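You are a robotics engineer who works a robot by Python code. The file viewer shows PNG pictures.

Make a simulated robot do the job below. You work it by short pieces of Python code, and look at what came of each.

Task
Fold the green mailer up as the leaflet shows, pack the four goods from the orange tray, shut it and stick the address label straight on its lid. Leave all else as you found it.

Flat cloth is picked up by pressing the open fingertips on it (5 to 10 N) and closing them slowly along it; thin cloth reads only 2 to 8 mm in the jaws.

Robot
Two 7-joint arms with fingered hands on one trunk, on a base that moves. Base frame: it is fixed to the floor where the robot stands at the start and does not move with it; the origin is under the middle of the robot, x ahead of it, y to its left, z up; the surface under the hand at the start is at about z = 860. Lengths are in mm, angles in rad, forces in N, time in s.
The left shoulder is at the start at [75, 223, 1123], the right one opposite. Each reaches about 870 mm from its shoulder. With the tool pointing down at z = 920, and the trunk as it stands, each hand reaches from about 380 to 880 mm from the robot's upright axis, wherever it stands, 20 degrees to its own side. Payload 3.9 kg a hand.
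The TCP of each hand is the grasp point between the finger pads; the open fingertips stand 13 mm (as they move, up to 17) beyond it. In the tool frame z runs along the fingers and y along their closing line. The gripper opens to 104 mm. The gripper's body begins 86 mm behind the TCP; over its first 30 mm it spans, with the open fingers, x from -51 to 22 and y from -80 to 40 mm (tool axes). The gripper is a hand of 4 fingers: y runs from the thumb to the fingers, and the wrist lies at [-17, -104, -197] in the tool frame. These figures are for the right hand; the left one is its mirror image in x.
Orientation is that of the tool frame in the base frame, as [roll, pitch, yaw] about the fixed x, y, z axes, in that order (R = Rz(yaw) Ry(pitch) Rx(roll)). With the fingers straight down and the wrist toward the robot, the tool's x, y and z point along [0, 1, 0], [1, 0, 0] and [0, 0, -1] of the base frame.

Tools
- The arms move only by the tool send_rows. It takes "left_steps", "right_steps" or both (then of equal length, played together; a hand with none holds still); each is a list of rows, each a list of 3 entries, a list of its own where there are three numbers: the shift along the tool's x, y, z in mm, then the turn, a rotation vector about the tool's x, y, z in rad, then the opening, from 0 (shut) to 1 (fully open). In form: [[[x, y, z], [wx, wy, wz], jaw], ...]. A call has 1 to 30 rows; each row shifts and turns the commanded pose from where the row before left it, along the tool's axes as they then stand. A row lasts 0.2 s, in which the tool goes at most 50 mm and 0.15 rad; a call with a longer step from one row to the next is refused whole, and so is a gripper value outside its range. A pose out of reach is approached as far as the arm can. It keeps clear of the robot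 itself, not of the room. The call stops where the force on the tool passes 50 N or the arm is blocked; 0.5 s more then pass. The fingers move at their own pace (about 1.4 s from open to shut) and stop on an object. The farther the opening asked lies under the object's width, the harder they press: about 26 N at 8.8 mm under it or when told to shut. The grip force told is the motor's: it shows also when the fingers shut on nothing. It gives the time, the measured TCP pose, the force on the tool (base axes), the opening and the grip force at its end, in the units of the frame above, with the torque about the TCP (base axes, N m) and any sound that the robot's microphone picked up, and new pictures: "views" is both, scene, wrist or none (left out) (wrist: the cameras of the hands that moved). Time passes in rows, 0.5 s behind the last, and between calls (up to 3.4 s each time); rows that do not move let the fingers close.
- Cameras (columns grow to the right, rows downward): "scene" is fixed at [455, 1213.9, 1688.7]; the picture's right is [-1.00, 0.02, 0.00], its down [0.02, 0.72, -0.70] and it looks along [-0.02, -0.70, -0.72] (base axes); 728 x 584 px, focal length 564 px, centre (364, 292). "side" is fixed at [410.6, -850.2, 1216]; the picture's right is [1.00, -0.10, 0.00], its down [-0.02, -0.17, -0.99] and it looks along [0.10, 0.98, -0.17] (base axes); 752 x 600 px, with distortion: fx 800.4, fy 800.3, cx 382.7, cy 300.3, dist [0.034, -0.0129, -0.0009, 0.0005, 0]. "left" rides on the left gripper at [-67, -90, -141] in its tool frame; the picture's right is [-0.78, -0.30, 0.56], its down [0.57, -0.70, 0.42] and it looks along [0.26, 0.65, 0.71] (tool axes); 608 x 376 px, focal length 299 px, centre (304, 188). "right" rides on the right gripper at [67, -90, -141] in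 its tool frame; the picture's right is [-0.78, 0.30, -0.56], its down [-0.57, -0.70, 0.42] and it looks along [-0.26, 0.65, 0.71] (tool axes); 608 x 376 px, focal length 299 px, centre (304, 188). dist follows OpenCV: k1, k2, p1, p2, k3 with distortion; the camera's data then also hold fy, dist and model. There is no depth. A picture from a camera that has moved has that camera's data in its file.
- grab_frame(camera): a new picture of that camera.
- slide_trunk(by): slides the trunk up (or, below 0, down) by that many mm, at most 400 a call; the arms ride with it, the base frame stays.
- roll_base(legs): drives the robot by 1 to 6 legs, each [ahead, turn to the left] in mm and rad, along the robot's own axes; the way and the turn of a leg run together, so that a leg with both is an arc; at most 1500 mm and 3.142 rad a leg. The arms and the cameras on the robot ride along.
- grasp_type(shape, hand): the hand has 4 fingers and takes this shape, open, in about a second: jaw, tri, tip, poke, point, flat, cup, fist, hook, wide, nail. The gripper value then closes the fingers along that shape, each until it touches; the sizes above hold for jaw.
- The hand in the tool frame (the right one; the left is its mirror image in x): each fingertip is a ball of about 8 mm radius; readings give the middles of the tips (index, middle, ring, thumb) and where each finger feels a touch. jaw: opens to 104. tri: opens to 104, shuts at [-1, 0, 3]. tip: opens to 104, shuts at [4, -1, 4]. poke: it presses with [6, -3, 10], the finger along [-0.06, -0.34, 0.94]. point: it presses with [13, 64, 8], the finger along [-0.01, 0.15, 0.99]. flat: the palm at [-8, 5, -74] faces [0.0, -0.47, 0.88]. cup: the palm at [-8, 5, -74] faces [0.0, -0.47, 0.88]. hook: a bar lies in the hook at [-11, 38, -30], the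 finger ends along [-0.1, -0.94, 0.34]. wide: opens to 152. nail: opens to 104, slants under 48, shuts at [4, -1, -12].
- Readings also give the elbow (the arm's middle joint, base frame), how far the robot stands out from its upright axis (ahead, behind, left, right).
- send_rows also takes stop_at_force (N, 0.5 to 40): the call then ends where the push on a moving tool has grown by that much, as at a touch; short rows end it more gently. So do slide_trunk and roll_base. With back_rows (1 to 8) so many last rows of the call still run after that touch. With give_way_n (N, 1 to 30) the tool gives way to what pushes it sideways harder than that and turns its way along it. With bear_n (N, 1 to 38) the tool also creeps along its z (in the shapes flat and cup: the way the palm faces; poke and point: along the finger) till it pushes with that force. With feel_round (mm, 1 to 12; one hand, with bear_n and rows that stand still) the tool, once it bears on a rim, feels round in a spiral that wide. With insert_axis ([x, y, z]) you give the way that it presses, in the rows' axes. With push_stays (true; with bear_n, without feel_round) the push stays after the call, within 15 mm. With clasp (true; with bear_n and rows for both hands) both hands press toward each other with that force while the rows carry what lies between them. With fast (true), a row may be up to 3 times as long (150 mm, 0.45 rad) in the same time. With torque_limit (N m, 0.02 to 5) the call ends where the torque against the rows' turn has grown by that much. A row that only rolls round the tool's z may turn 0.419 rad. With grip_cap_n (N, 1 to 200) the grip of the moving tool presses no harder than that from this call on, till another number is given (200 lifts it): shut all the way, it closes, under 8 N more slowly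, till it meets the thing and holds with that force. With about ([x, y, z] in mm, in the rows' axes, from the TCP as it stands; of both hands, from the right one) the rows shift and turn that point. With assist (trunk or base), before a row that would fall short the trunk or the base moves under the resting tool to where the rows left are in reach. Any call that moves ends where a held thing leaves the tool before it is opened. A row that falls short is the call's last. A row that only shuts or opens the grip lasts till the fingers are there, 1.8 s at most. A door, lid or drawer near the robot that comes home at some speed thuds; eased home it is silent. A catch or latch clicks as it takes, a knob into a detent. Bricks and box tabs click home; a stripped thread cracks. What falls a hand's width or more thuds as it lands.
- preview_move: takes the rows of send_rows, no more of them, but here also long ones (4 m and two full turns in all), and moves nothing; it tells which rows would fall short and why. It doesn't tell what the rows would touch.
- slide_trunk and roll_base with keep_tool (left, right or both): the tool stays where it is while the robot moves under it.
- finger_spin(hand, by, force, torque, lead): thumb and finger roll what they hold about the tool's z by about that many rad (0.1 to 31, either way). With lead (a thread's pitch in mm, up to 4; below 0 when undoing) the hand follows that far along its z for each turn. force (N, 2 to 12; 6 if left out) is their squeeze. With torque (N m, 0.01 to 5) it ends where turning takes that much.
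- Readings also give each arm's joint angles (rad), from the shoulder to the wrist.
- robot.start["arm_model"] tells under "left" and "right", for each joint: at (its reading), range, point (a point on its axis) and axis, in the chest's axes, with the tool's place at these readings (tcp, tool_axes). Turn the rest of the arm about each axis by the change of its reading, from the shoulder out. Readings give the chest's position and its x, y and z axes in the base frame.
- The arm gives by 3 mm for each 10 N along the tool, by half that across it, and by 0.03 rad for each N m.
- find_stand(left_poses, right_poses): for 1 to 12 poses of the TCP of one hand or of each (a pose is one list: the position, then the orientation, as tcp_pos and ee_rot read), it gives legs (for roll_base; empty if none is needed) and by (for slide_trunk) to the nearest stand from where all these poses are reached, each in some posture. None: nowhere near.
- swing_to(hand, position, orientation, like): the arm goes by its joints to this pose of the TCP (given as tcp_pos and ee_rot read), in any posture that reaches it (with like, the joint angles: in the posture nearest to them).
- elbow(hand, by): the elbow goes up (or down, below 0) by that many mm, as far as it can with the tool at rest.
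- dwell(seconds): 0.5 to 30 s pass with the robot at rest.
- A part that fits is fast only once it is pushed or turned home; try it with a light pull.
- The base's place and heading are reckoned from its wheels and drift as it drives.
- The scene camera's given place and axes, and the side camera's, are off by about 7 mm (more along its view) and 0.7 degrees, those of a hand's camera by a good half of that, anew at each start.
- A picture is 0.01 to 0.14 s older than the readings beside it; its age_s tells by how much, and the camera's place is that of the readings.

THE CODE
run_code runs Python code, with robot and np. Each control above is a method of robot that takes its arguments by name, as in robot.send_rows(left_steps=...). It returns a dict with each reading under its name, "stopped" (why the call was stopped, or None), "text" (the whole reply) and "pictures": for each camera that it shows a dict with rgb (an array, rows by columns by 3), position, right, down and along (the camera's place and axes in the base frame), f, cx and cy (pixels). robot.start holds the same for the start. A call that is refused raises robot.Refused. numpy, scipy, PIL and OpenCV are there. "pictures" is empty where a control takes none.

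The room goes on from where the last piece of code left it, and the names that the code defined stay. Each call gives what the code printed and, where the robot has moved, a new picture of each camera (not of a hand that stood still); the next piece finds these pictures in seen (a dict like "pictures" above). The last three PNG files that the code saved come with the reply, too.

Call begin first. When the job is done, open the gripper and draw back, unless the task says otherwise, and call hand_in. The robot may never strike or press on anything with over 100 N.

Request:
begin()

```text
The code runs in /workdir/runs/start0.
t: 0.0
left_tcp_pos: [420.9, 438.2, 1128.8]
left_ee_rot: [-3.141, 0.0, 1.572]
left_contact_force: [0.5, -0.5, 0.4]
left_wrist_torque: [-0.01, -0.05, 0.0]
left_opening: 103.6
left_grip_force: 0.0
left_shape: jaw
left_fingertips: [[-12.0, 59.2, 3.2], [10.8, 59.5, 4.0], [35.3, 59.7, 0.3], [-0.2, -60.1, 0.8]]
left_joint angles: [0.234, 1.108, 0.7, 2.21, 1.314, -2.009, 0.384]
left_elbow: [140.6, 488.3, 1022.6]
right_tcp_pos: [580.6, 106.7, 1157.5]
right_ee_rot: [3.141, 0.001, 1.57]
right_contact_force: [0.0, -0.6, -0.1]
right_wrist_torque: [-0.01, 0.0, -0.03]
right_opening: 103.5
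right_grip_force: 0.0
right_shape: jaw
right_fingertips: [[11.8, 58.5, 3.7], [-11.5, 60.2, 4.0], [-35.3, 58.8, 0.1], [0.3, -60.2, 1.2]]
right_joint angles: [1.946, 0.534, -1.175, 1.157, -1.806, 1.564, -2.114]
right_elbow: [351.7, -219.5, 1274.5]
trunk travel left (down, up): [-575.0, 365.0]
robot x, y, heading: [-2.2, 1.2, 0.003]
stands out: [658.0, 235.0, 562.0, 296.0]
chest position: [-0.2, -0.0, 1122.4]
chest axes: [[1.0, 0.0, -0.0002], [0.0, 1.0, -0.0002], [0.0002, 0.0002, 1.0]]
at 0 s; pictures: scene, right, left, side
```

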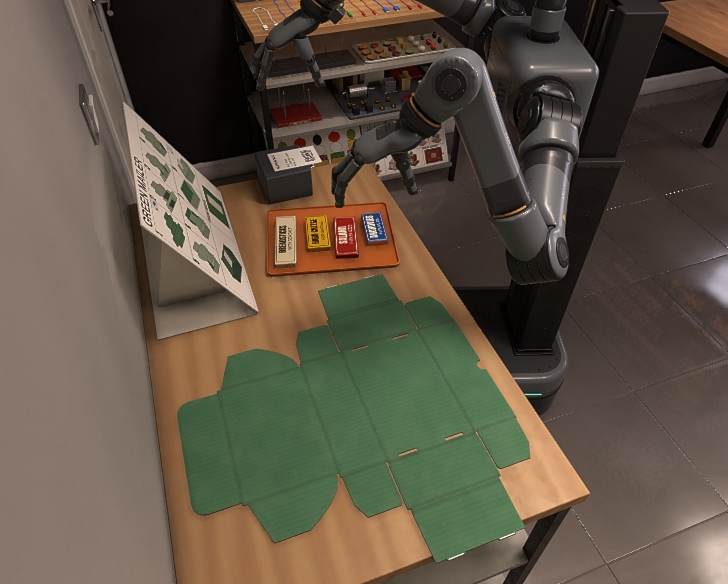

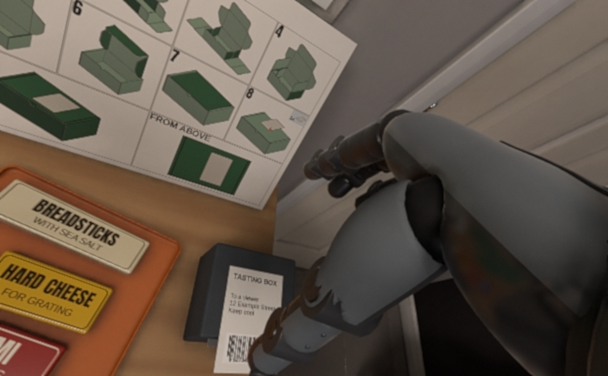

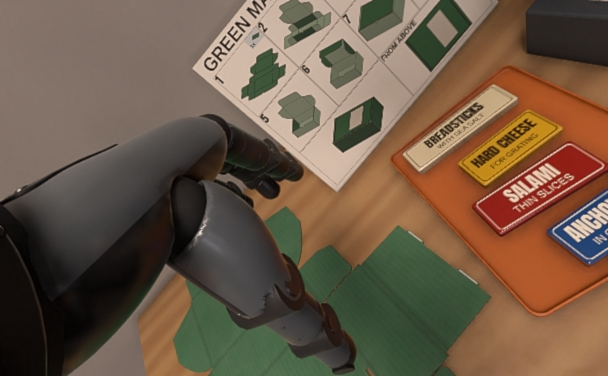

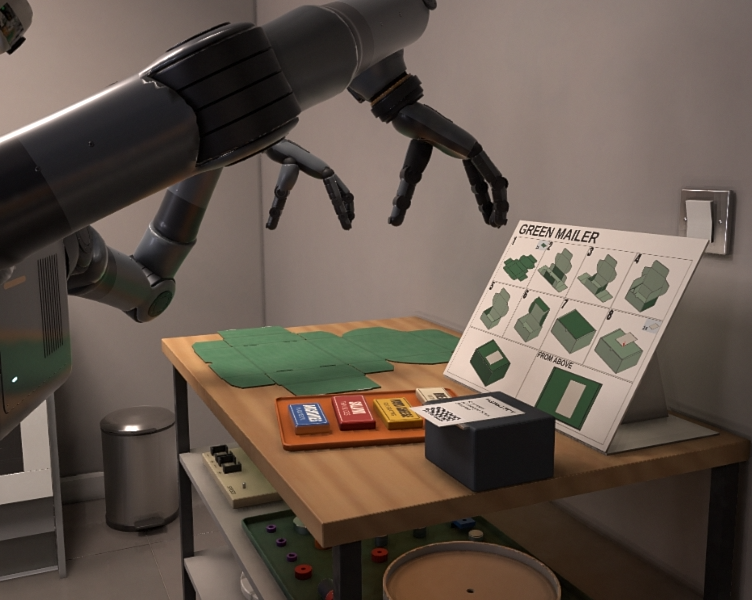

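```python
import numpy as np, cv2
from PIL import Image
s=robot.start
print(s.keys())
for k,v in s['pictures'].items():
    print(k,{a:(b if a!='rgb' else b.shape) for a,b in v.items()})
print(s['arm_model'])
def crop(img,x0,y0,x1,y1,sc,name):
    im=Image.fromarray(img[y0:y1,x0:x1]).resize((int((x1-x0)*sc),int((y1-y0)*sc)),Image.LANCZOS)
    im.save(name)
crop(s['pictures']['side']['rgb'],430,200,720,470,4,'a.png')
crop(s['pictures']['scene']['rgb'],160,250,560,584,3,'b.png')
```

```text
dict_keys(['stopped', 'text', 't', 'left_tcp_pos', 'left_ee_rot', 'left_contact_force', 'left_wrist_torque', 'left_opening', 'left_grip_force', 'left_shape', 'left_fingertips', 'left_joint angles', 'left_elbow', 'right_tcp_pos', 'right_ee_rot', 'right_contact_force', 'right_wrist_torque', 'right_opening', 'right_grip_force', 'right_shape', 'right_fingertips', 'right_joint angles', 'right_elbow', 'trunk travel left (down, up)', 'robot x, y, heading', 'stands out', 'chest position', 'chest axes', 'pictures', 'arm_model'])
scene {'position': array([ 455. , 1213.9, 1688.7]), 'right': array([-0.9998,  0.0223,  0.    ]), 'down': array([ 0.016 ,  0.7171, -0.6968]), 'along': array([-0.0155, -0.6967, -0.7172]), 'f': 563.9, 'cx': 364.0, 'cy': 292.0, 'age_s': 0.046, 'rgb': (584, 728, 3)}
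right {'position': array([ 492.2,  173.8, 1298.2]), 'right': array([ 0.2965, -0.7762,  0.5565]), 'down': array([-0.7021, -0.5721, -0.4239]), 'along': array([ 0.6474, -0.265 , -0.7146]), 'f': 298.8, 'cx': 304.0, 'cy': 188.0, 'age_s': 0.048, 'rgb': (376, 608, 3)}
left {'position': array([ 329.9,  370.6, 1270.9]), 'right': array([-0.2959, -0.7766, -0.5561]), 'down': array([-0.7021,  0.5716, -0.4247]), 'along': array([ 0.6477,  0.2647, -0.7144]), 'f': 298.8, 'cx': 304.0, 'cy': 188.0, 'age_s': 0.048, 'rgb': (376, 608, 3)}
side {'position': array([ 410.6, -850.2, 1216. ]), 'right': array([ 0.9952, -0.0978,  0.    ]), 'down': array([-0.0168, -0.1705, -0.9852]), 'along': array([ 0.0964,  0.9805, -0.1713]), 'f': 800.4, 'cx': 382.7, 'cy': 300.3, 'fy': 800.3, 'dist': array([ 0.034 , -0.0129, -0.0009,  0.0005,  0.    ]), 'model': 'radial', 'age_s': 0.032, 'rgb': (600, 752, 3)}
{'left': {'at': [0.23387, 1.10898, 0.69988, 2.20906, 1.31353, -2.00887, 0.38327], 'range': [[-1.15192, 2.96706], [-0.40143, 2.56563], [-2.56563, 2.56563], [0.03491, 2.51327], [-2.86234, 2.86234], [-2.00713, 2.00713], [-3.00197, 3.00197]], 'point': [[69.8, 153.3, 0.1], [74.6, 222.7, 0.7], [88.5, 299.9, -36.4], [139.8, 487.1, -101.1], [200.2, 475.6, -6.2], [314.9, 454.2, 203.3], [348.0, 454.2, 159.4]], 'axis': [[0.0001, -0.9553, -0.2957], [0.9727, -0.0685, 0.2216], [-0.1601, -0.8897, 0.4275], [0.7549, -0.3894, -0.5277], [-0.4154, 0.3388, -0.8442], [-0.2986, -0.9274, -0.2252], [-0.6019, -0.0001, 0.7986]], 'slides': [False, False, False, False, False, False, False], 'tcp': [419.3, 437.4, 6.8], 'tool_axes': [[0.0, 1.0, 0.0001], [1.0, 0.0, 0.0001], [0.0001, 0.0001, -1.0]]}, 'right': {'at': [1.94657, 0.53477, -1.17373, 1.1568, -1.80694, 1.56399, -2.11377], 'range': [[-1.15192, 2.96706], [-0.40143, 2.56563], [-2.56563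, 2.56563], [0.03491, 2.51327], [-2.86234, 2.86234], [-2.00713, 2.00713], [-3.00197, 3.00197]], 'point': [[69.8, -153.7, 0.1], [88.9, -215.0, 26.9], [167.4, -225.1, 62.4], [352.2, -219.4, 150.0], [421.6, -141.0, 192.7], [476.1, 89.2, 231.9], [509.2, 89.2, 187.9]], 'axis': [[-0.0001, -0.9554, 0.2953], [0.3671, -0.2747, -0.8887], [0.9046, -0.1169, 0.4099], [-0.4223, -0.1157, 0.8991], [0.4167, 0.8561, 0.3058], [-0.6839, 0.5168, -0.515], [0.6018, 0.0004, -0.7987]], 'slides': [False, False, False, False, False, False, False], 'tcp': [580.5, 106.1, 35.3], 'tool_axes': [[-0.0002, 1.0, 0.0004], [1.0, 0.0002, -0.0001], [-0.0001, 0.0004, -1.0]]}}
at 0 s; pictures: a.png, b.png
```

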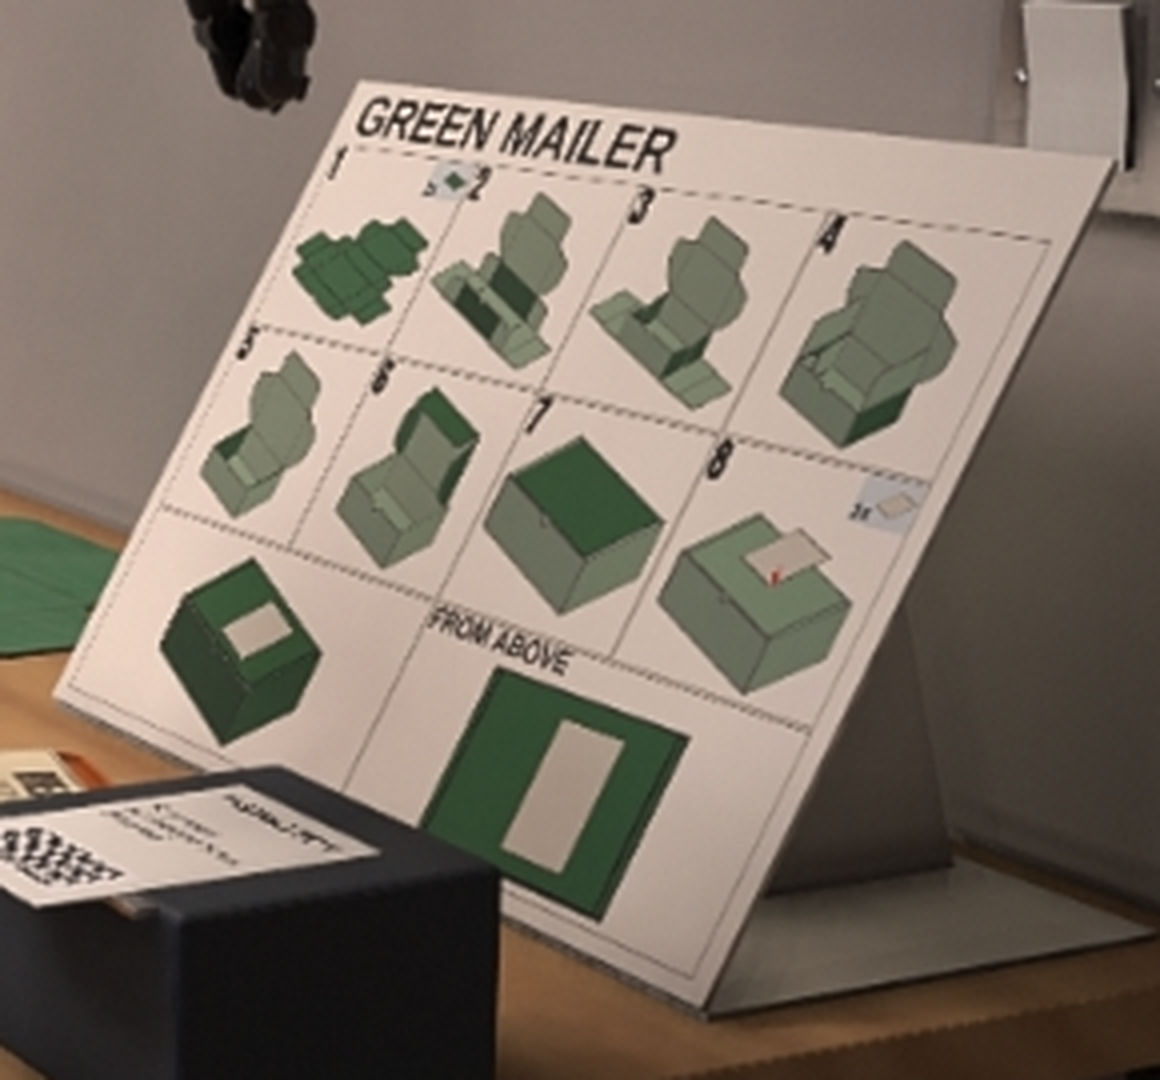

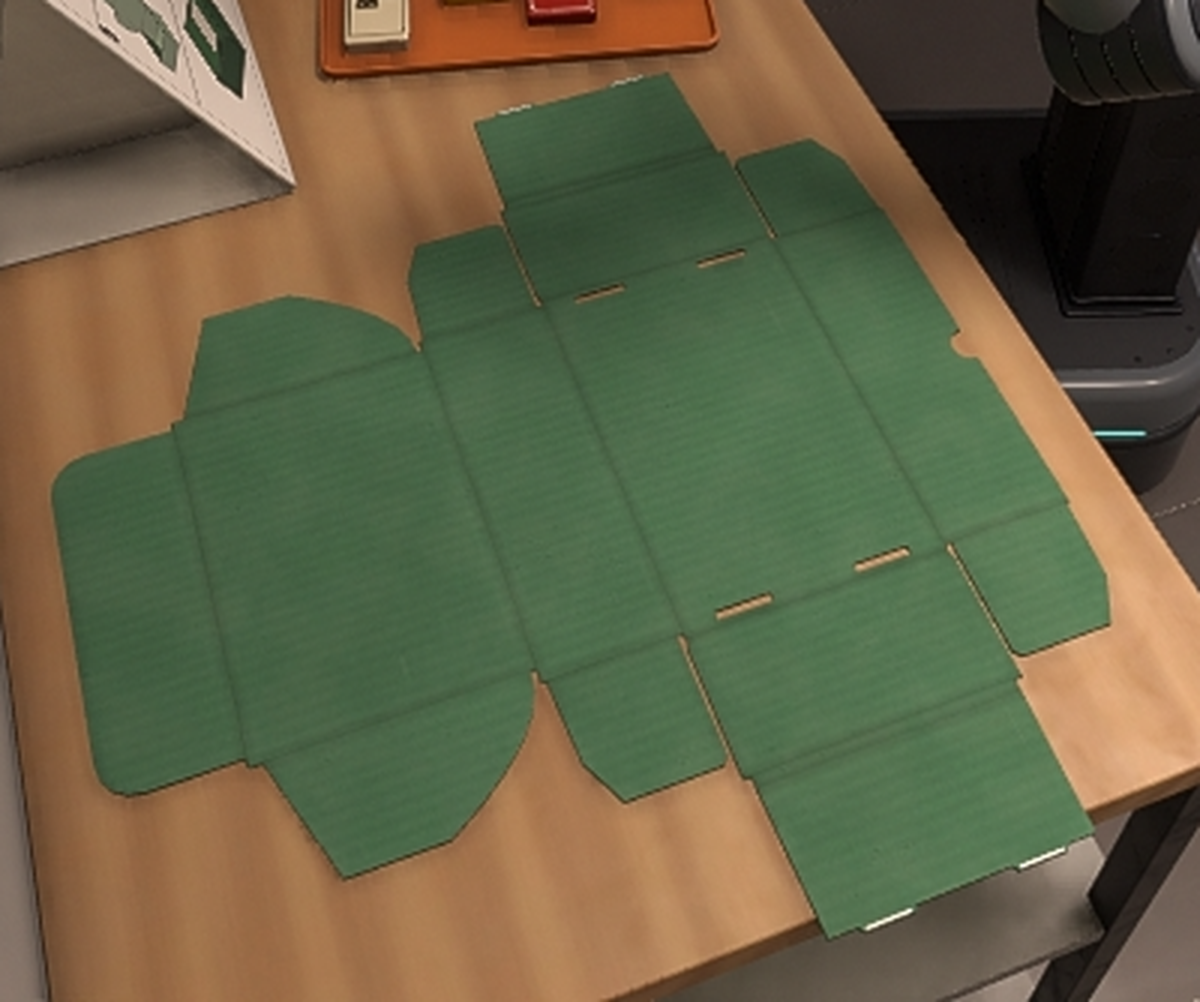

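```python
from scipy.spatial.transform import Rotation as Rot
def ray(cam,u,v):
    if 'dist' in cam:
        K=np.array([[cam['f'],0,cam['cx']],[0,cam['fy'],cam['cy']],[0,0,1]])
        p=cv2.undistortPoints(np.array([[[u,v]]],float),K,np.array(cam['dist']))[0,0]
        a,b=p
    else:
        a=(u-cam['cx'])/cam['f']; b=(v-cam['cy'])/cam['f']
    d=np.array(cam['along'])+a*np.array(cam['right'])+b*np.array(cam['down'])
    return d/np.linalg.norm(d)
def hit(cam,u,v,z=860):
    d=ray(cam,u,v); p=np.array(cam['position'])
    return p+d*(z-p[2])/d[2]
def proj(cam,P):
    P=np.asarray(P,float); q=P-np.array(cam['position'])
    zc=q@np.array(cam['along']); a=q@np.array(cam['right'])/zc; b=q@np.array(cam['down'])/zc
    if 'dist' in cam:
        k1,k2,p1,p2,k3=cam['dist']; r2=a*a+b*b; f=1+k1*r2+k2*r2*r2+k3*r2**3
        a,b=a*f+2*p1*a*b+p2*(r2+2*a*a), b*f+p1*(r2+2*b*b)+2*p2*a*b
        return np.stack([cam['cx']+cam['f']*a,cam['cy']+cam['fy']*b],-1)
    out=np.stack([cam['cx']+cam['f']*a,cam['cy']+cam['f']*b],-1)
    return out
def tri(*obs):
    A=np.zeros((3,3));b=np.zeros(3)
    for cam,u,v in obs:
        d=ray(cam,u,v);M=np.eye(3)-np.outer(d,d);A+=M;b+=M@np.array(cam['position'])
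    P=np.linalg.solve(A,b)
    res=[np.linalg.norm(np.cross(P-np.array(c['position']),ray(c,u,v))) for c,u,v in obs]
    return P,res
def ortho(cam,x0,x1,y0,y1,z=860,sc=1.5,name=None,grid=50):
    # image: up=+x, left=+y
    W=int((y1-y0)*sc);H=int((x1-x0)*sc)
    ys=y1-(np.arange(W)+.5)/sc; xs=x1-(np.arange(H)+.5)/sc
    Y,X=np.meshgrid(ys,xs)
    P=np.stack([X,Y,np.full_like(X,z)],-1)
    uv=proj(cam,P).astype(np.float32)
    zc=(P-np.array(cam['position']))@np.array(cam['along'])
    uv[zc<=0]=-100
    im=cv2.remap(cam['rgb'],uv[...,0],uv[...,1],cv2.INTER_CUBIC)
    if grid:
        ov=im.copy()
        for x in np.arange(np.ceil(x0/grid)*grid,x1,grid):
            r=int((x1-x)*sc);cv2.line(ov,(0,r),(W,r),(255,255,255),1)
        for y in np.arange(np.ceil(y0/grid)*grid,y1,grid):
            c=int((y1-y)*sc);cv2.line(ov,(c,0),(c,H),(255,255,255),1)
        im=cv2.addWeighted(im,.8,ov,.2,0)
        for x in np.arange(np.ceil(x0/grid)*grid,x1,grid):
            r=int((x1-x)*sc);cv2.putText(im,str(int(x)),(2,r-2),0,.4,(255,255,0),1)
        for y in np.arange(np.ceil(y0/grid)*grid,y1,grid):
            c=int((y1-y)*sc);cv2.putText(im,str(int(y)),(c+2,12),0,.4,(255,255,0),1)
    if name: Image.fromarray(im).save(name)
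    return im
P0=s['pictures']
ortho(P0['scene'],200,900,-150,900,sc=1.4,name='a.png')
ortho(P0['side'],200,900,-150,900,sc=1.0,name='b.png')
ortho(P0['left'],200,900,-150,900,sc=1.0,name='c.png')
print(tri((P0['scene'],590,493),(P0['side'],162,339)))
print(tri((P0['scene'],257,312),(P0['side'],444,374),(P0['left'],337,191)))
```

```text
(array([103.91006411, 839.1967614 , 848.18794375]), [np.float64(5.759286292312512), np.float64(5.759286292312582)])
(array([647.89106186, 464.43081735, 860.34888788]), [np.float64(3.875322992838354), np.float64(4.7522594480859475), np.float64(3.452564164692041)])
at 0 s; pictures: a.png, b.png, c.png
```

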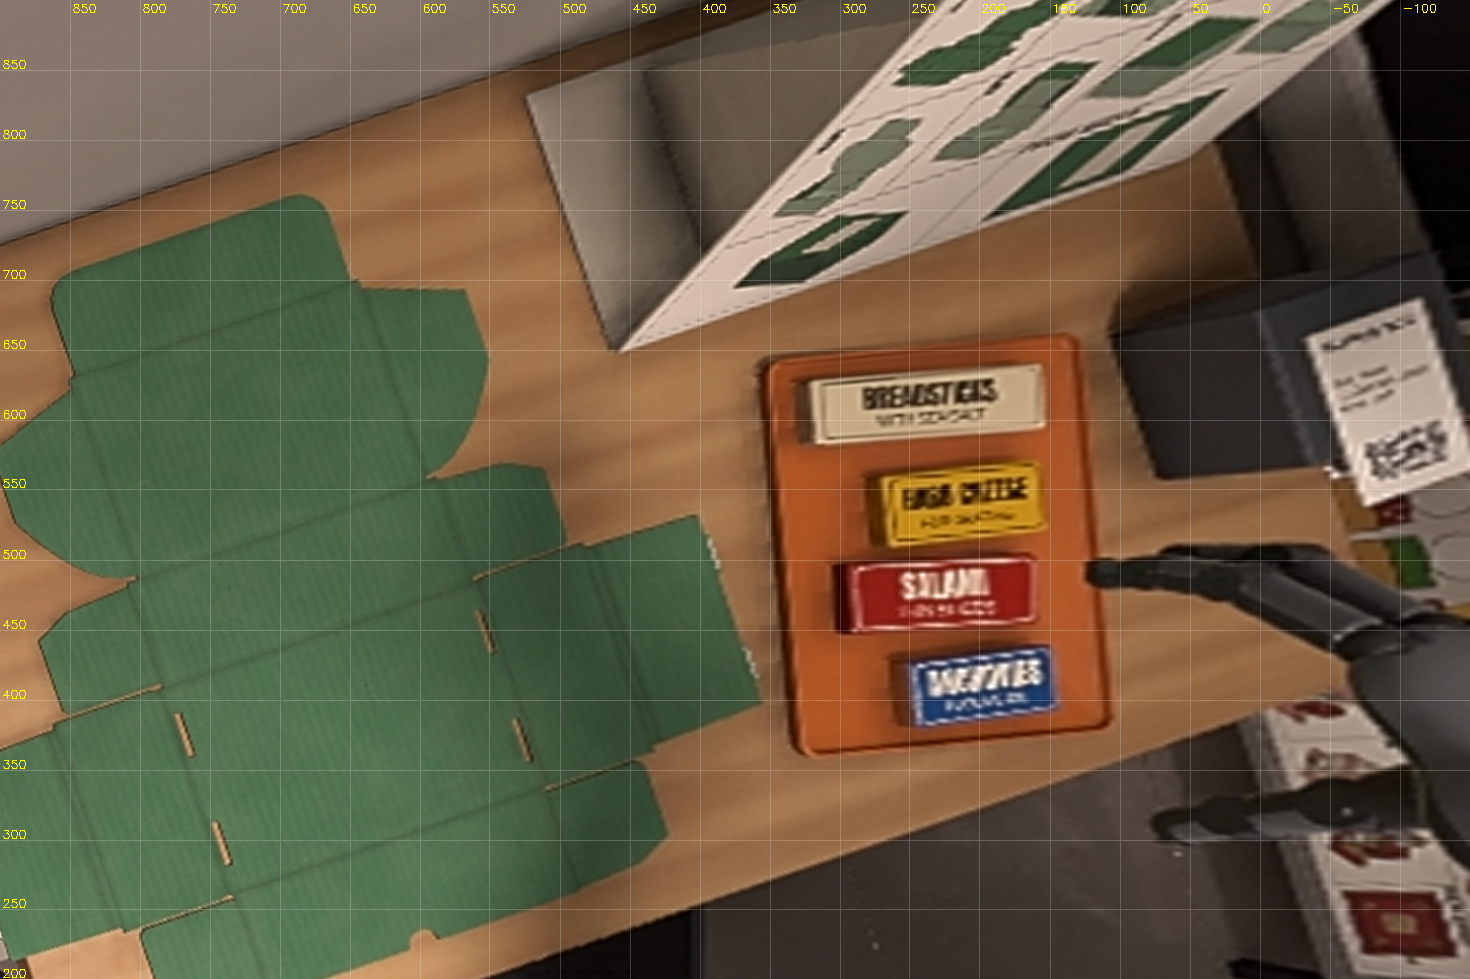

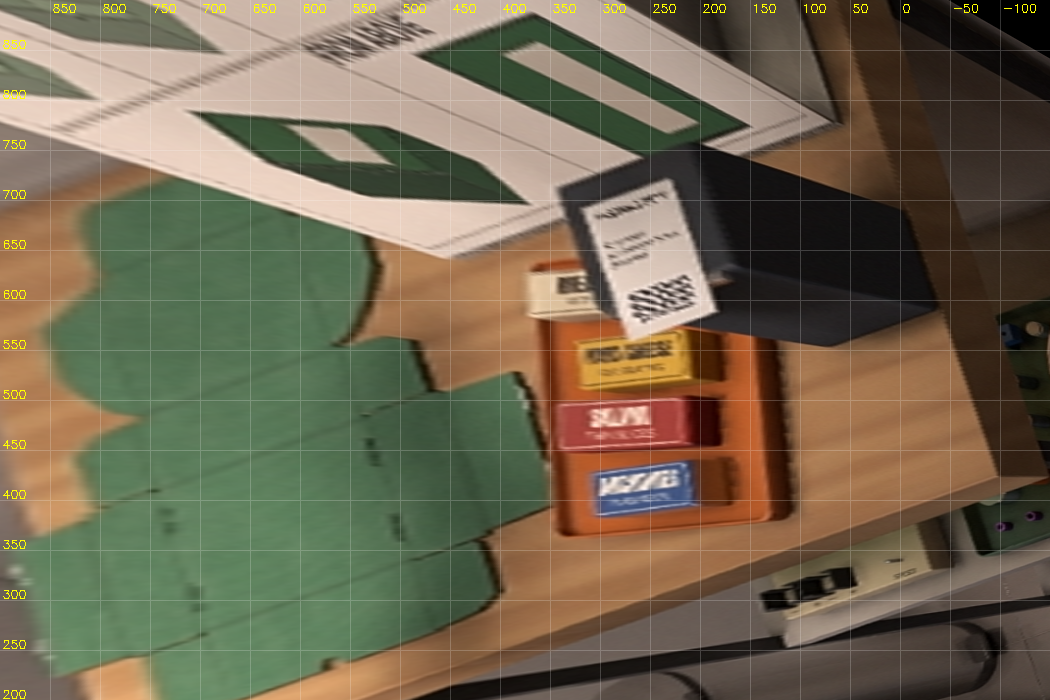

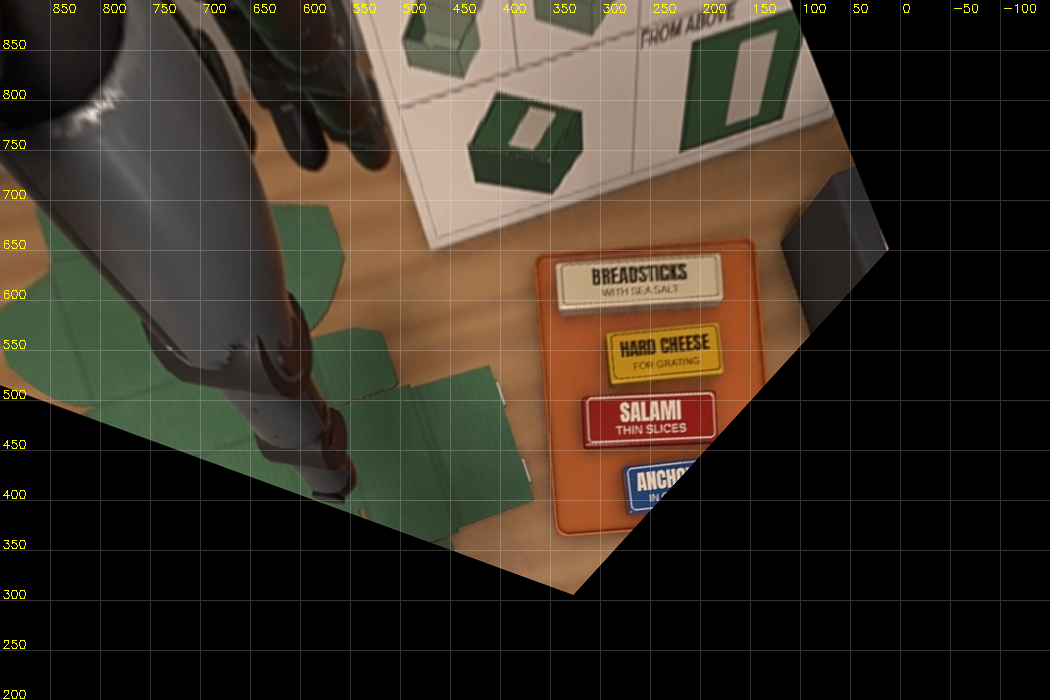

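```python
ortho(P0['scene'],50,850,300,1050,sc=1.6,name='a.png')
crop(P0['scene']['rgb'],400,0,728,420,2.5,'b.png')
crop(P0['right']['rgb'],0,0,400,376,3,'c.png')
```

```text
at 0 s; pictures: a.png, b.png, c.png
```

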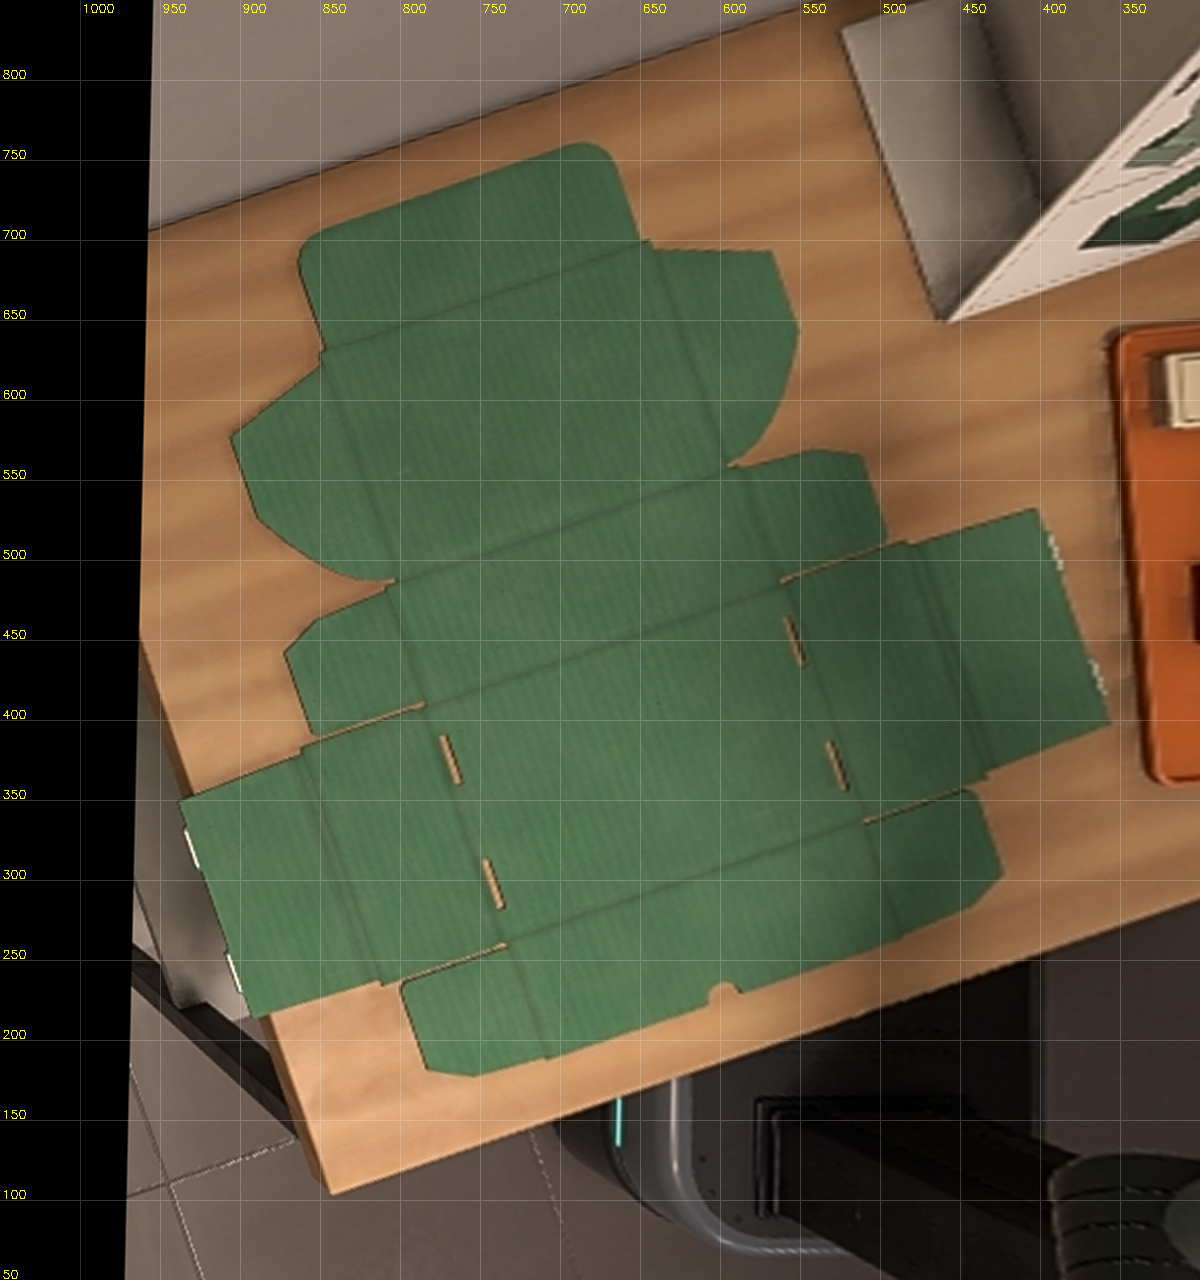

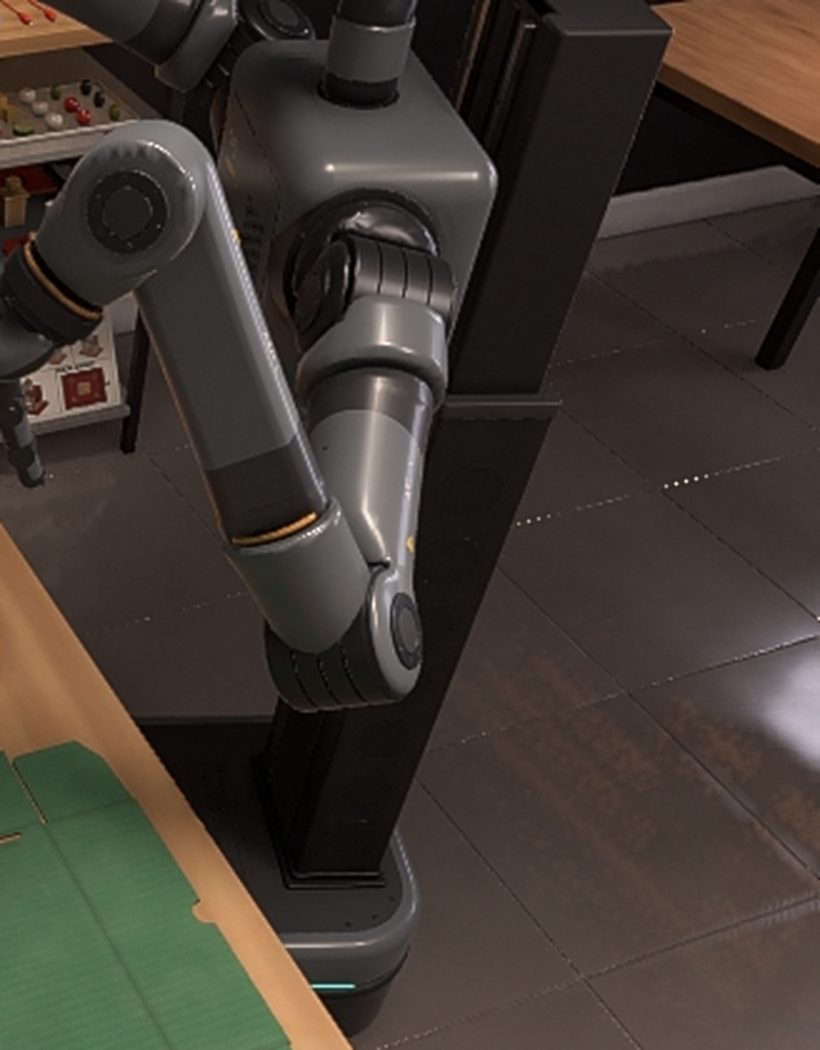

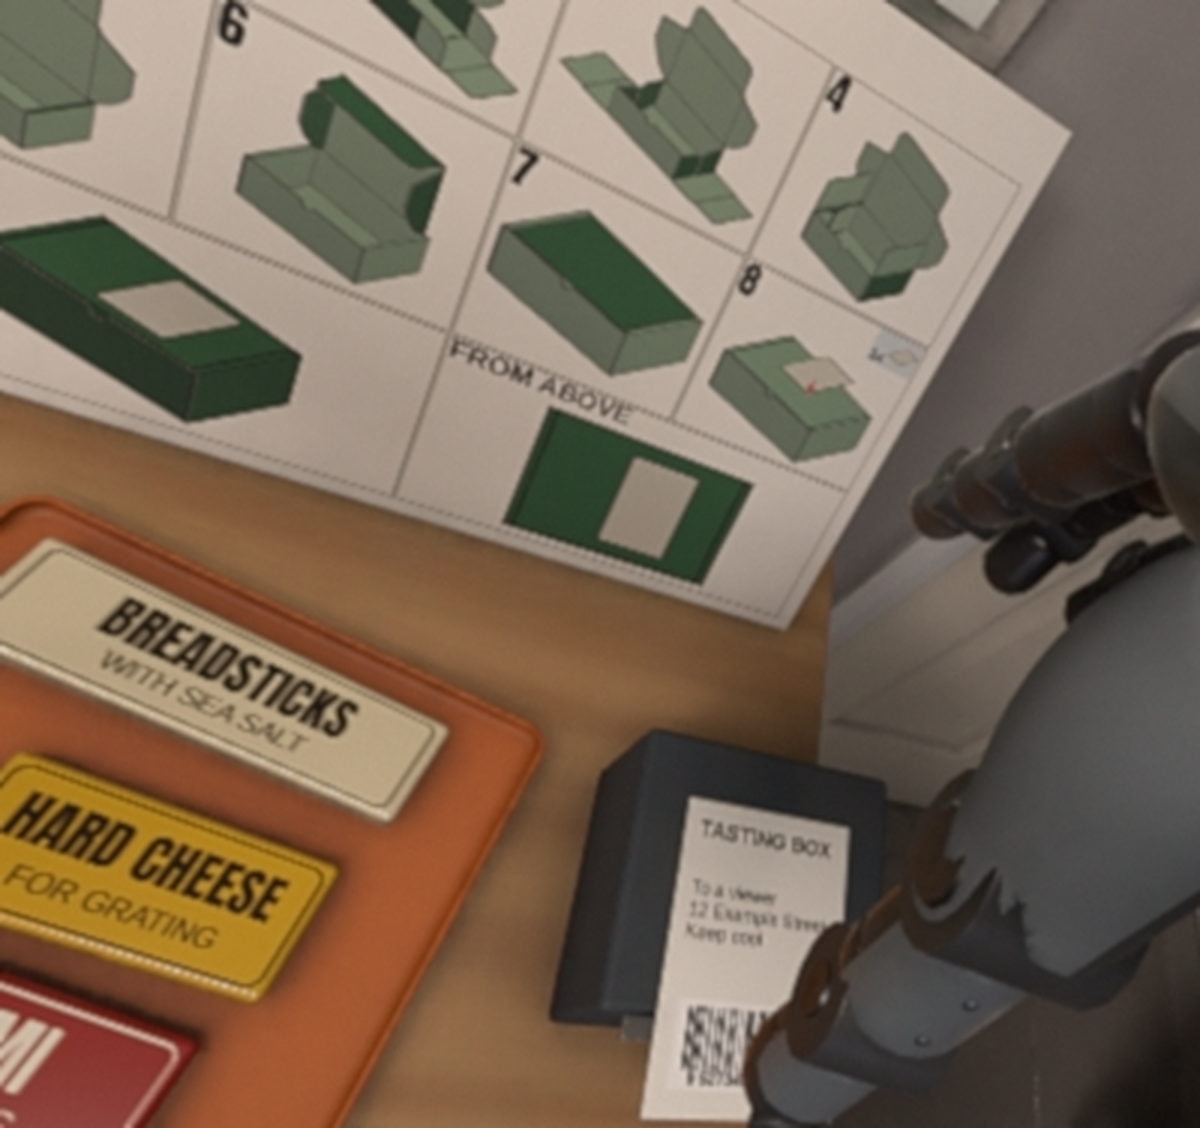

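```python
import time
ST={'r':s}
def upd(r):
    if r is not None and 'left_tcp_pos' in r: ST['r']=r
    return r
def pose(h):
    r=ST['r']; return np.array(r[h+'_tcp_pos'],float), Rot.from_euler('xyz',r[h+'_ee_rot']).as_matrix()
JAW={'left':1.0,'right':1.0}
def rows_between(p0,R0,p1,R1,n,j0,j1):
    rv=Rot.from_matrix(R0.T@R1).as_rotvec(); rows=[];R=R0.copy()
    for i in range(n):
        d=R.T@((p1-p0)/n)
        rows.append([d.tolist(),(rv/n).tolist(),float(j0+(j1-j0)*(i+1)/n)])
        R=R@Rot.from_rotvec(rv/n).as_matrix()
    return rows
def nsteps(p0,R0,p1,R1,v=40,w=0.12):
    a=np.linalg.norm(Rot.from_matrix(R0.T@R1).as_rotvec())
    return max(1,int(np.ceil(max(np.linalg.norm(p1-p0)/v,a/w)-1e-9)))
def brief(r,hs=('left','right')):
    out=[]
    for h in hs:
        out.append(f"{h[0]}: p={np.round(r[h+'_tcp_pos'],1).tolist()} rot={np.round(r[h+'_ee_rot'],3).tolist()} F={r[h+'_contact_force']} op={r[h+'_opening']} q={np.round(r[h+'_joint angles'],2).tolist()}")
    print('stopped:',r['stopped'],*out,sep='\n  ')
def goto(h,p1,R1=None,jaw=None,v=40,w=0.12,preview=False,**kw):
    p0,R0=pose(h); R1=R0 if R1 is None else R1; p1=np.array(p1,float)
    j=JAW[h] if jaw is None else jaw
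    rows=rows_between(p0,R0,p1,R1,nsteps(p0,R0,p1,R1,v,w),j,j)
    if preview:
        r=robot.preview_move(**{h+'_steps':rows[:30]}); print(r['text']); return r
    for i in range(0,len(rows),30):
        r=upd(robot.send_rows(**{h+'_steps':rows[i:i+30]},**kw))
        if r['stopped']: break
    JAW[h]=j
    return r
R0_=np.array([[0,1,0],[1,0,0],[0,0,-1]],float).T
def Rz(a): return Rot.from_euler('z',a).as_matrix()
def Ry(a): return Rot.from_euler('y',a).as_matrix()
def Rx(a): return Rot.from_euler('x',a).as_matrix()
print(tri((P0['scene'],125,103),(P0['side'],705,239),(P0['right'],357,44)))
print(tri((P0['side'],520,220),(P0['left'],192,68)))
print(tri((P0['side'],607,454),(P0['right'],261,209)))
r=goto('right',[570,170,1200],Rz(0.55)@Ry(-0.25)@R0_,preview=True)
```

```text
(array([ 918.99333224,  120.94885025, 1125.25783392]), [np.float64(4.819488290482139), np.float64(8.16124172181668), np.float64(3.5334047048424977)])
(array([ 785.4558835 ,  513.93411841, 1119.2845505 ]), [np.float64(4.55350222396019), np.float64(4.553502223960242)])
(array([784.88651903,  71.20578532, 857.57623878]), [np.float64(3.442705231528601), np.float64(3.4427052315285223)])
every row is in reach
right fingertips at the last pose, as now bent (base frame): [[613.0, 210.0, 1212.0], [626.0, 191.0, 1211.0], [637.0, 170.0, 1215.0], [521.0, 139.0, 1184.0]]
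at 0 s; pictures: scene, side
```

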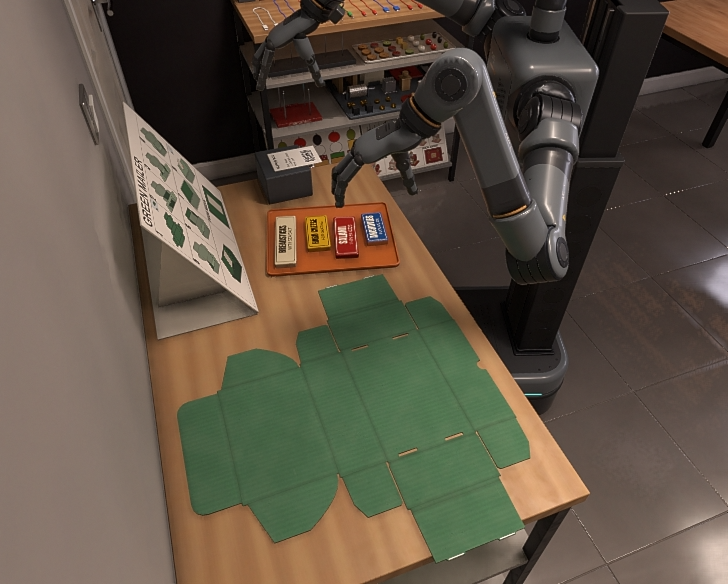

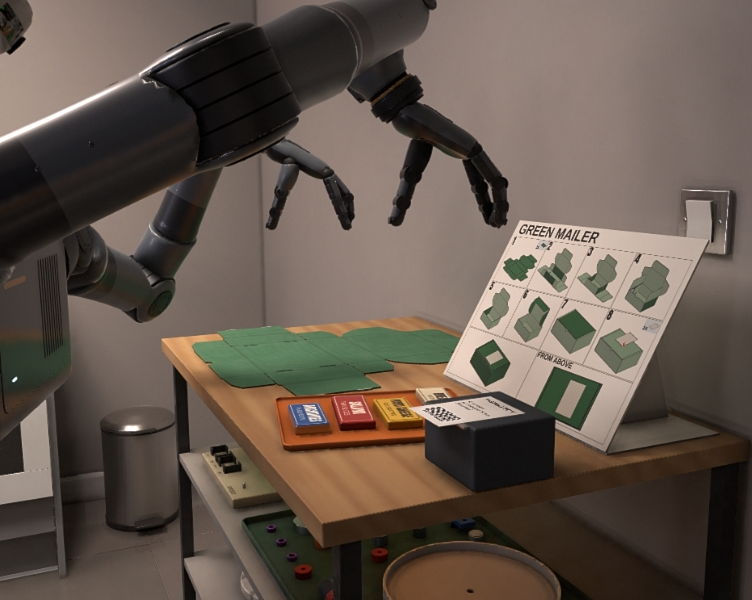

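```python
r=goto('right',[650,170,1170],Rz(0.45)@Ry(-0.35)@R0_,views='wrist')
brief(r); print(r['text'])
LBL,LBR,LTL,LTR=[np.array(a,float) for a in ((648,464,860),(785,71,858),(785,514,1119),(919,121,1125))]
def planeview(cam,O,ex,ey,w,h,sc,name=None):
    U,V=np.meshgrid((np.arange(int(w*sc))+.5)/sc,(np.arange(int(h*sc))+.5)/sc)
    P=O+U[...,None]*ex+V[...,None]*ey
    uv=proj(cam,P).astype(np.float32)
    im=cv2.remap(cam['rgb'],uv[...,0],uv[...,1],cv2.INTER_CUBIC)
    if name: Image.fromarray(im).save(name)
    return im
un=lambda v:np.array(v,float)/np.linalg.norm(v)
lex=un(LTR-LTL+LBR-LBL); ley=un(LBL-LTL+LBR-LTR)
planeview(r['pictures']['right'],LTL-15*lex-15*ley,lex,ley,450,330,3,'a.png');
```

```text
stopped:
  None
  l: p=[421.1, 438.4, 1128.5] rot=[-3.141, 0.0, 1.572] F=[0.0, 0.5, 0.5] op=103.6 q=[0.23, 1.11, 0.7, 2.21, 1.31, -2.01, 0.38]
  r: p=[648.8, 170.1, 1170.4] rot=[2.79, 0.005, 2.02] F=[-0.2, -0.4, -0.2] op=104.1 q=[1.85, 0.51, -1.14, 1.12, -1.93, 1.05, -2.46]
t: 1.6
left_tcp_pos: [421.1, 438.4, 1128.5]
left_ee_rot: [-3.141, 0.0, 1.572]
left_contact_force: [0.0, 0.5, 0.5]
left_wrist_torque: [-0.03, 0.02, -0.01]
left_opening: 103.6
left_grip_force: 0.2
left_shape: jaw
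left_fingertips: [[-12.0, 59.2, 3.2], [10.8, 59.5, 4.0], [35.3, 59.7, 0.3], [-0.2, -60.1, 0.8]]
left_joint angles: [0.234, 1.108, 0.7, 2.208, 1.312, -2.009, 0.382]
left_elbow: [140.6, 488.3, 1022.6]
right_tcp_pos: [648.8, 170.1, 1170.4]
right_ee_rot: [2.79, 0.005, 2.02]
right_contact_force: [-0.2, -0.4, -0.2]
right_wrist_torque: [0.0, -0.04, 0.03]
right_opening: 104.1
right_grip_force: 0.0
right_shape: jaw
right_fingertips: [[11.8, 58.5, 3.7], [-11.5, 60.2, 4.0], [-35.4, 61.1, 0.2], [0.3, -60.2, 1.2]]
right_joint angles: [1.854, 0.506, -1.14, 1.117, -1.934, 1.051, -2.459]
right_elbow: [364.4, -217.5, 1244.0]
right joints allow a turn about the tool's z of: [1.047, -0.349]
trunk travel left (down, up): [-575.0, 365.0]
robot x, y, heading: [-2.2, 1.2, 0.003]
stands out: [726.0, 235.0, 562.0, 297.0]
chest position: [-0.3, -0.0, 1122.4]
chest axes: [[1.0, 0.0, -0.0001], [0.0, 1.0, -0.0002], [0.0001, 0.0002, 1.0]]
at 2 s; pictures: scene, right, side, a.png
```

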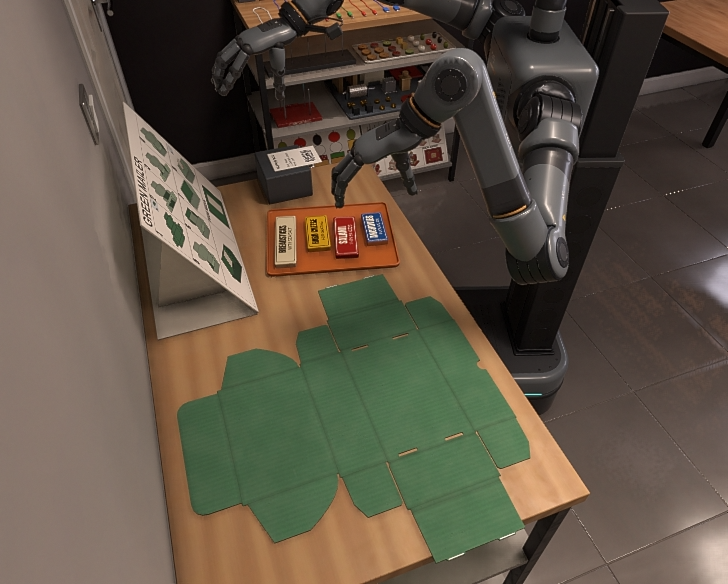

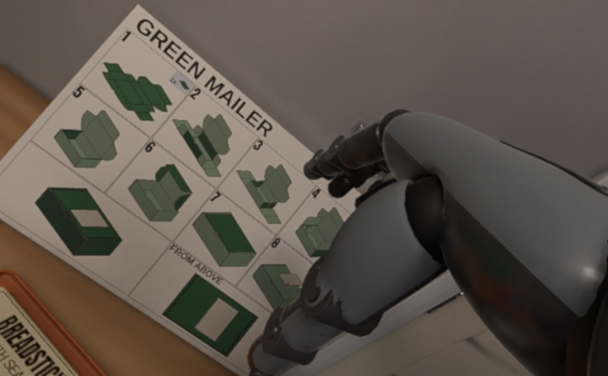

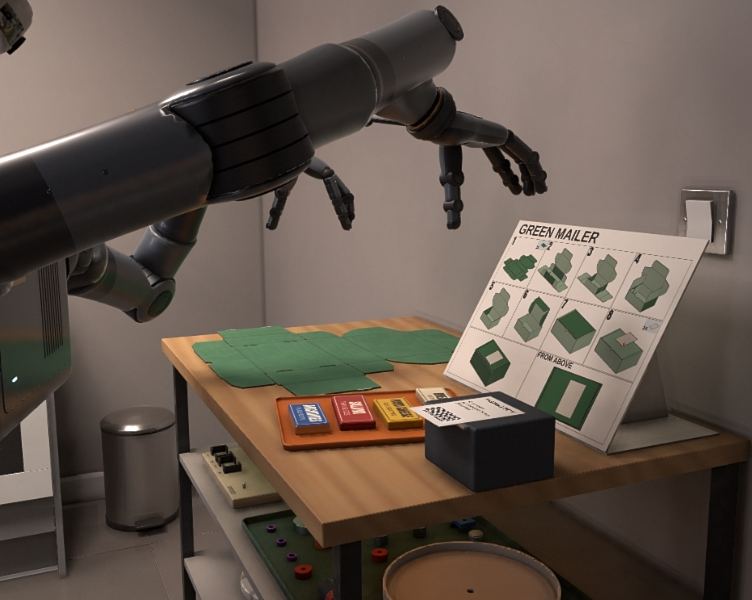

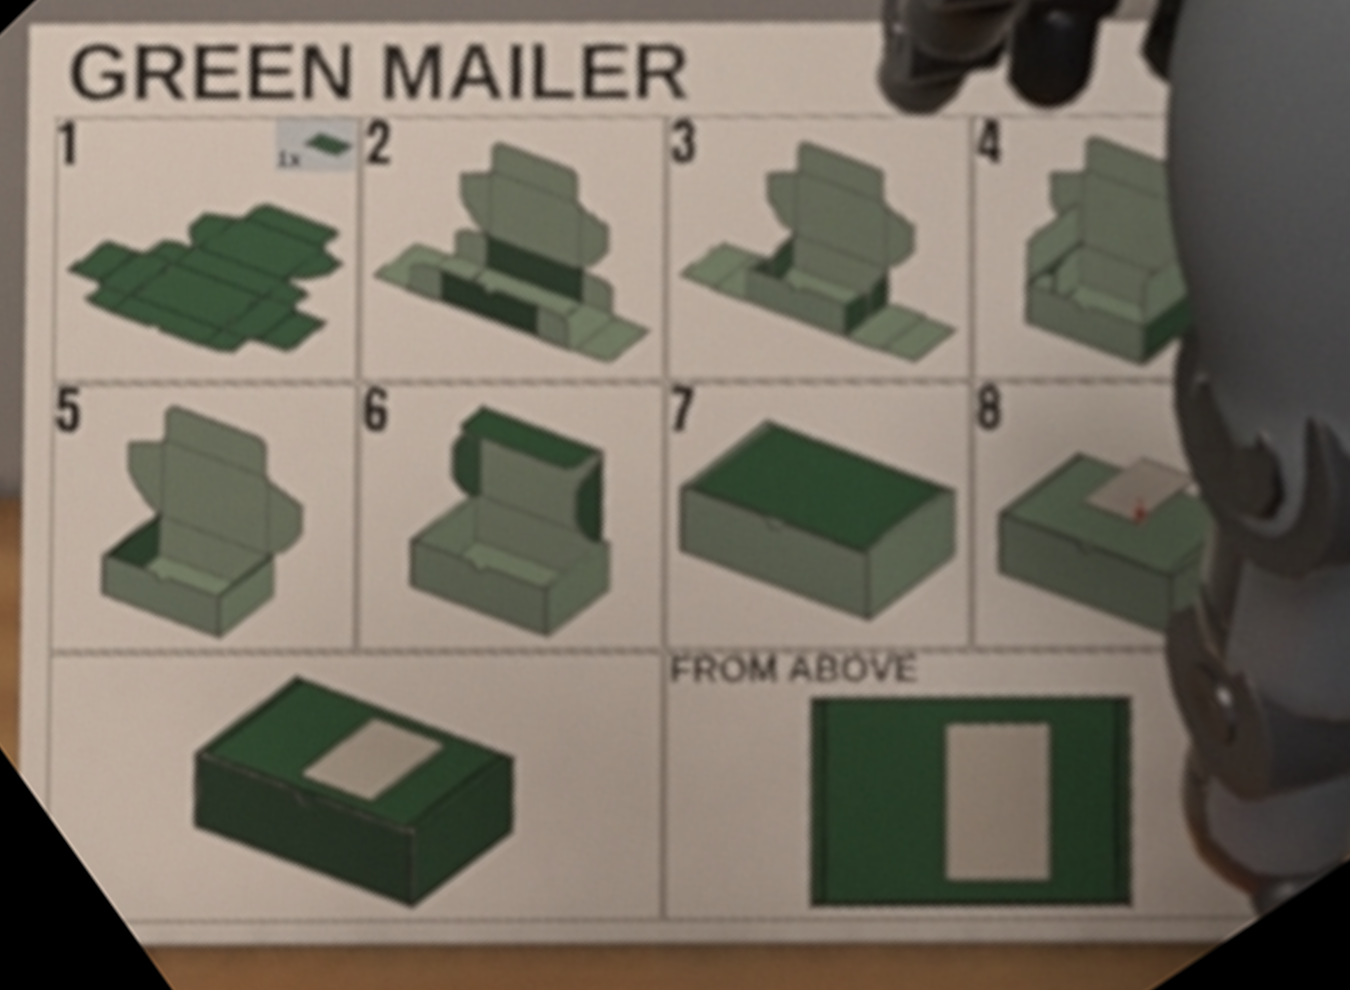

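```python
LEAF=r['pictures']['right']
r=goto('right',[560,-120,1160],R0_)
brief(r,['right'])
tiles=[]
def hold(h,jaw,n=1,**kw):
    JAW[h]=jaw
    return upd(robot.send_rows(**{h+'_steps':[[[0,0,0],[0,0,0],jaw]]*n},**kw))
def handtile(txt):
    c=robot.grab_frame(camera='side')['pictures']['side']
    p,R=pose('right'); u,v=proj(c,p)
    u=int(u);v=int(v)
    im=c['rgb'].copy(); cv2.circle(im,(u,v),2,(255,0,0),-1)
    im=np.pad(im,((300,300),(300,300),(0,0)))[300+v-200:300+v+40,300+u-130:300+u+130].copy()
    im=(255*(im/255.)**0.6).astype(np.uint8)
    im=cv2.resize(im,None,fx=1.5,fy=1.5,interpolation=cv2.INTER_CUBIC)
    cv2.putText(im,txt,(5,15),0,.55,(255,255,0),2)
    return im
for sh,js in (('jaw',(1,0)),('point',(1,)),('poke',(1,)),('flat',(1,)),('nail',(1,0.45,0.2,0)),('hook',(1,)),('tip',(0,)),('wide',(1,))):
    r=upd(robot.grasp_type(shape=sh,hand='right'))
    for j in js:
        r=hold('right',j,2)
        print(sh,j,r['right_opening'],r['right_fingertips'])
        tiles.append(handtile(f'{sh} {j}'))
Image.fromarray(np.vstack([np.hstack(tiles[i:i+4]) for i in (0,4,8)])).save('a.png')
```

```text
stopped:
  None
  r: p=[561.7, -120.2, 1158.6] rot=[3.139, -0.01, 1.573] F=[-0.3, -0.3, -0.1] op=104.1 q=[1.72, 1.24, -1.08, 1.67, -1.66, 1.5, -2.31]
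jaw 1 104.1 [[11.8, 58.5, 3.7], [-11.5, 60.2, 4.0], [-35.4, 61.1, 0.2], [0.3, -60.2, 1.2]]
jaw 0 0.0 [[7.4, 3.0, 3.9], [-10.3, 2.7, 2.9], [-30.9, 5.3, 0.1], [-1.5, -4.0, 1.7]]
point 1 95.9 [[12.5, 63.4, -0.3], [-11.0, -7.7, -56.2], [-30.2, -9.9, -60.8], [17.9, 29.9, -26.0]]
poke 1 0.1 [[5.9, -13.6, -3.6], [-10.7, -3.0, -46.6], [-30.2, -7.2, -53.8], [17.1, 17.0, -44.5]]
flat 1 0.1 [[16.4, 93.0, -20.3], [-10.7, 106.2, -19.2], [-39.1, 96.3, -23.0], [40.8, 55.9, -46.8]]
nail 1 95.0 [[12.8, 57.0, 4.2], [-10.9, -3.6, -44.8], [-30.1, -7.5, -54.0], [0.5, -59.8, 0.3]]
nail 0.45 46.0 [[10.1, 29.1, -12.5], [-10.4, -2.4, -46.3], [-30.1, -7.5, -54.0], [0.0, -32.3, -12.7]]
nail 0.2 20.4 [[9.6, 16.8, -11.6], [-10.9, -4.1, -46.0], [-30.1, -7.5, -54.0], [-0.3, -18.7, -12.9]]
nail 0 0.0 [[6.8, 1.6, -13.1], [-10.5, -2.7, -48.0], [-29.9, -7.3, -56.0], [-1.0, -6.4, -14.4]]
hook 1 39.9 [[10.1, 34.0, -16.0], [-11.4, 36.6, -9.8], [-32.3, 32.6, -14.8], [50.1, 48.4, -40.7]]
tip 0 0.1 [[7.1, 3.0, 3.3], [-11.0, -2.7, -45.9], [-30.7, -6.6, -54.2], [-0.4, -8.7, 2.8]]
wide 1 151.8 [[15.1, 83.4, -15.0], [-11.0, 84.1, -12.6], [-37.2, 83.5, -17.7], [-0.2, -83.9, -15.1]]
at 31 s; pictures: scene, right, side, a.png
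```

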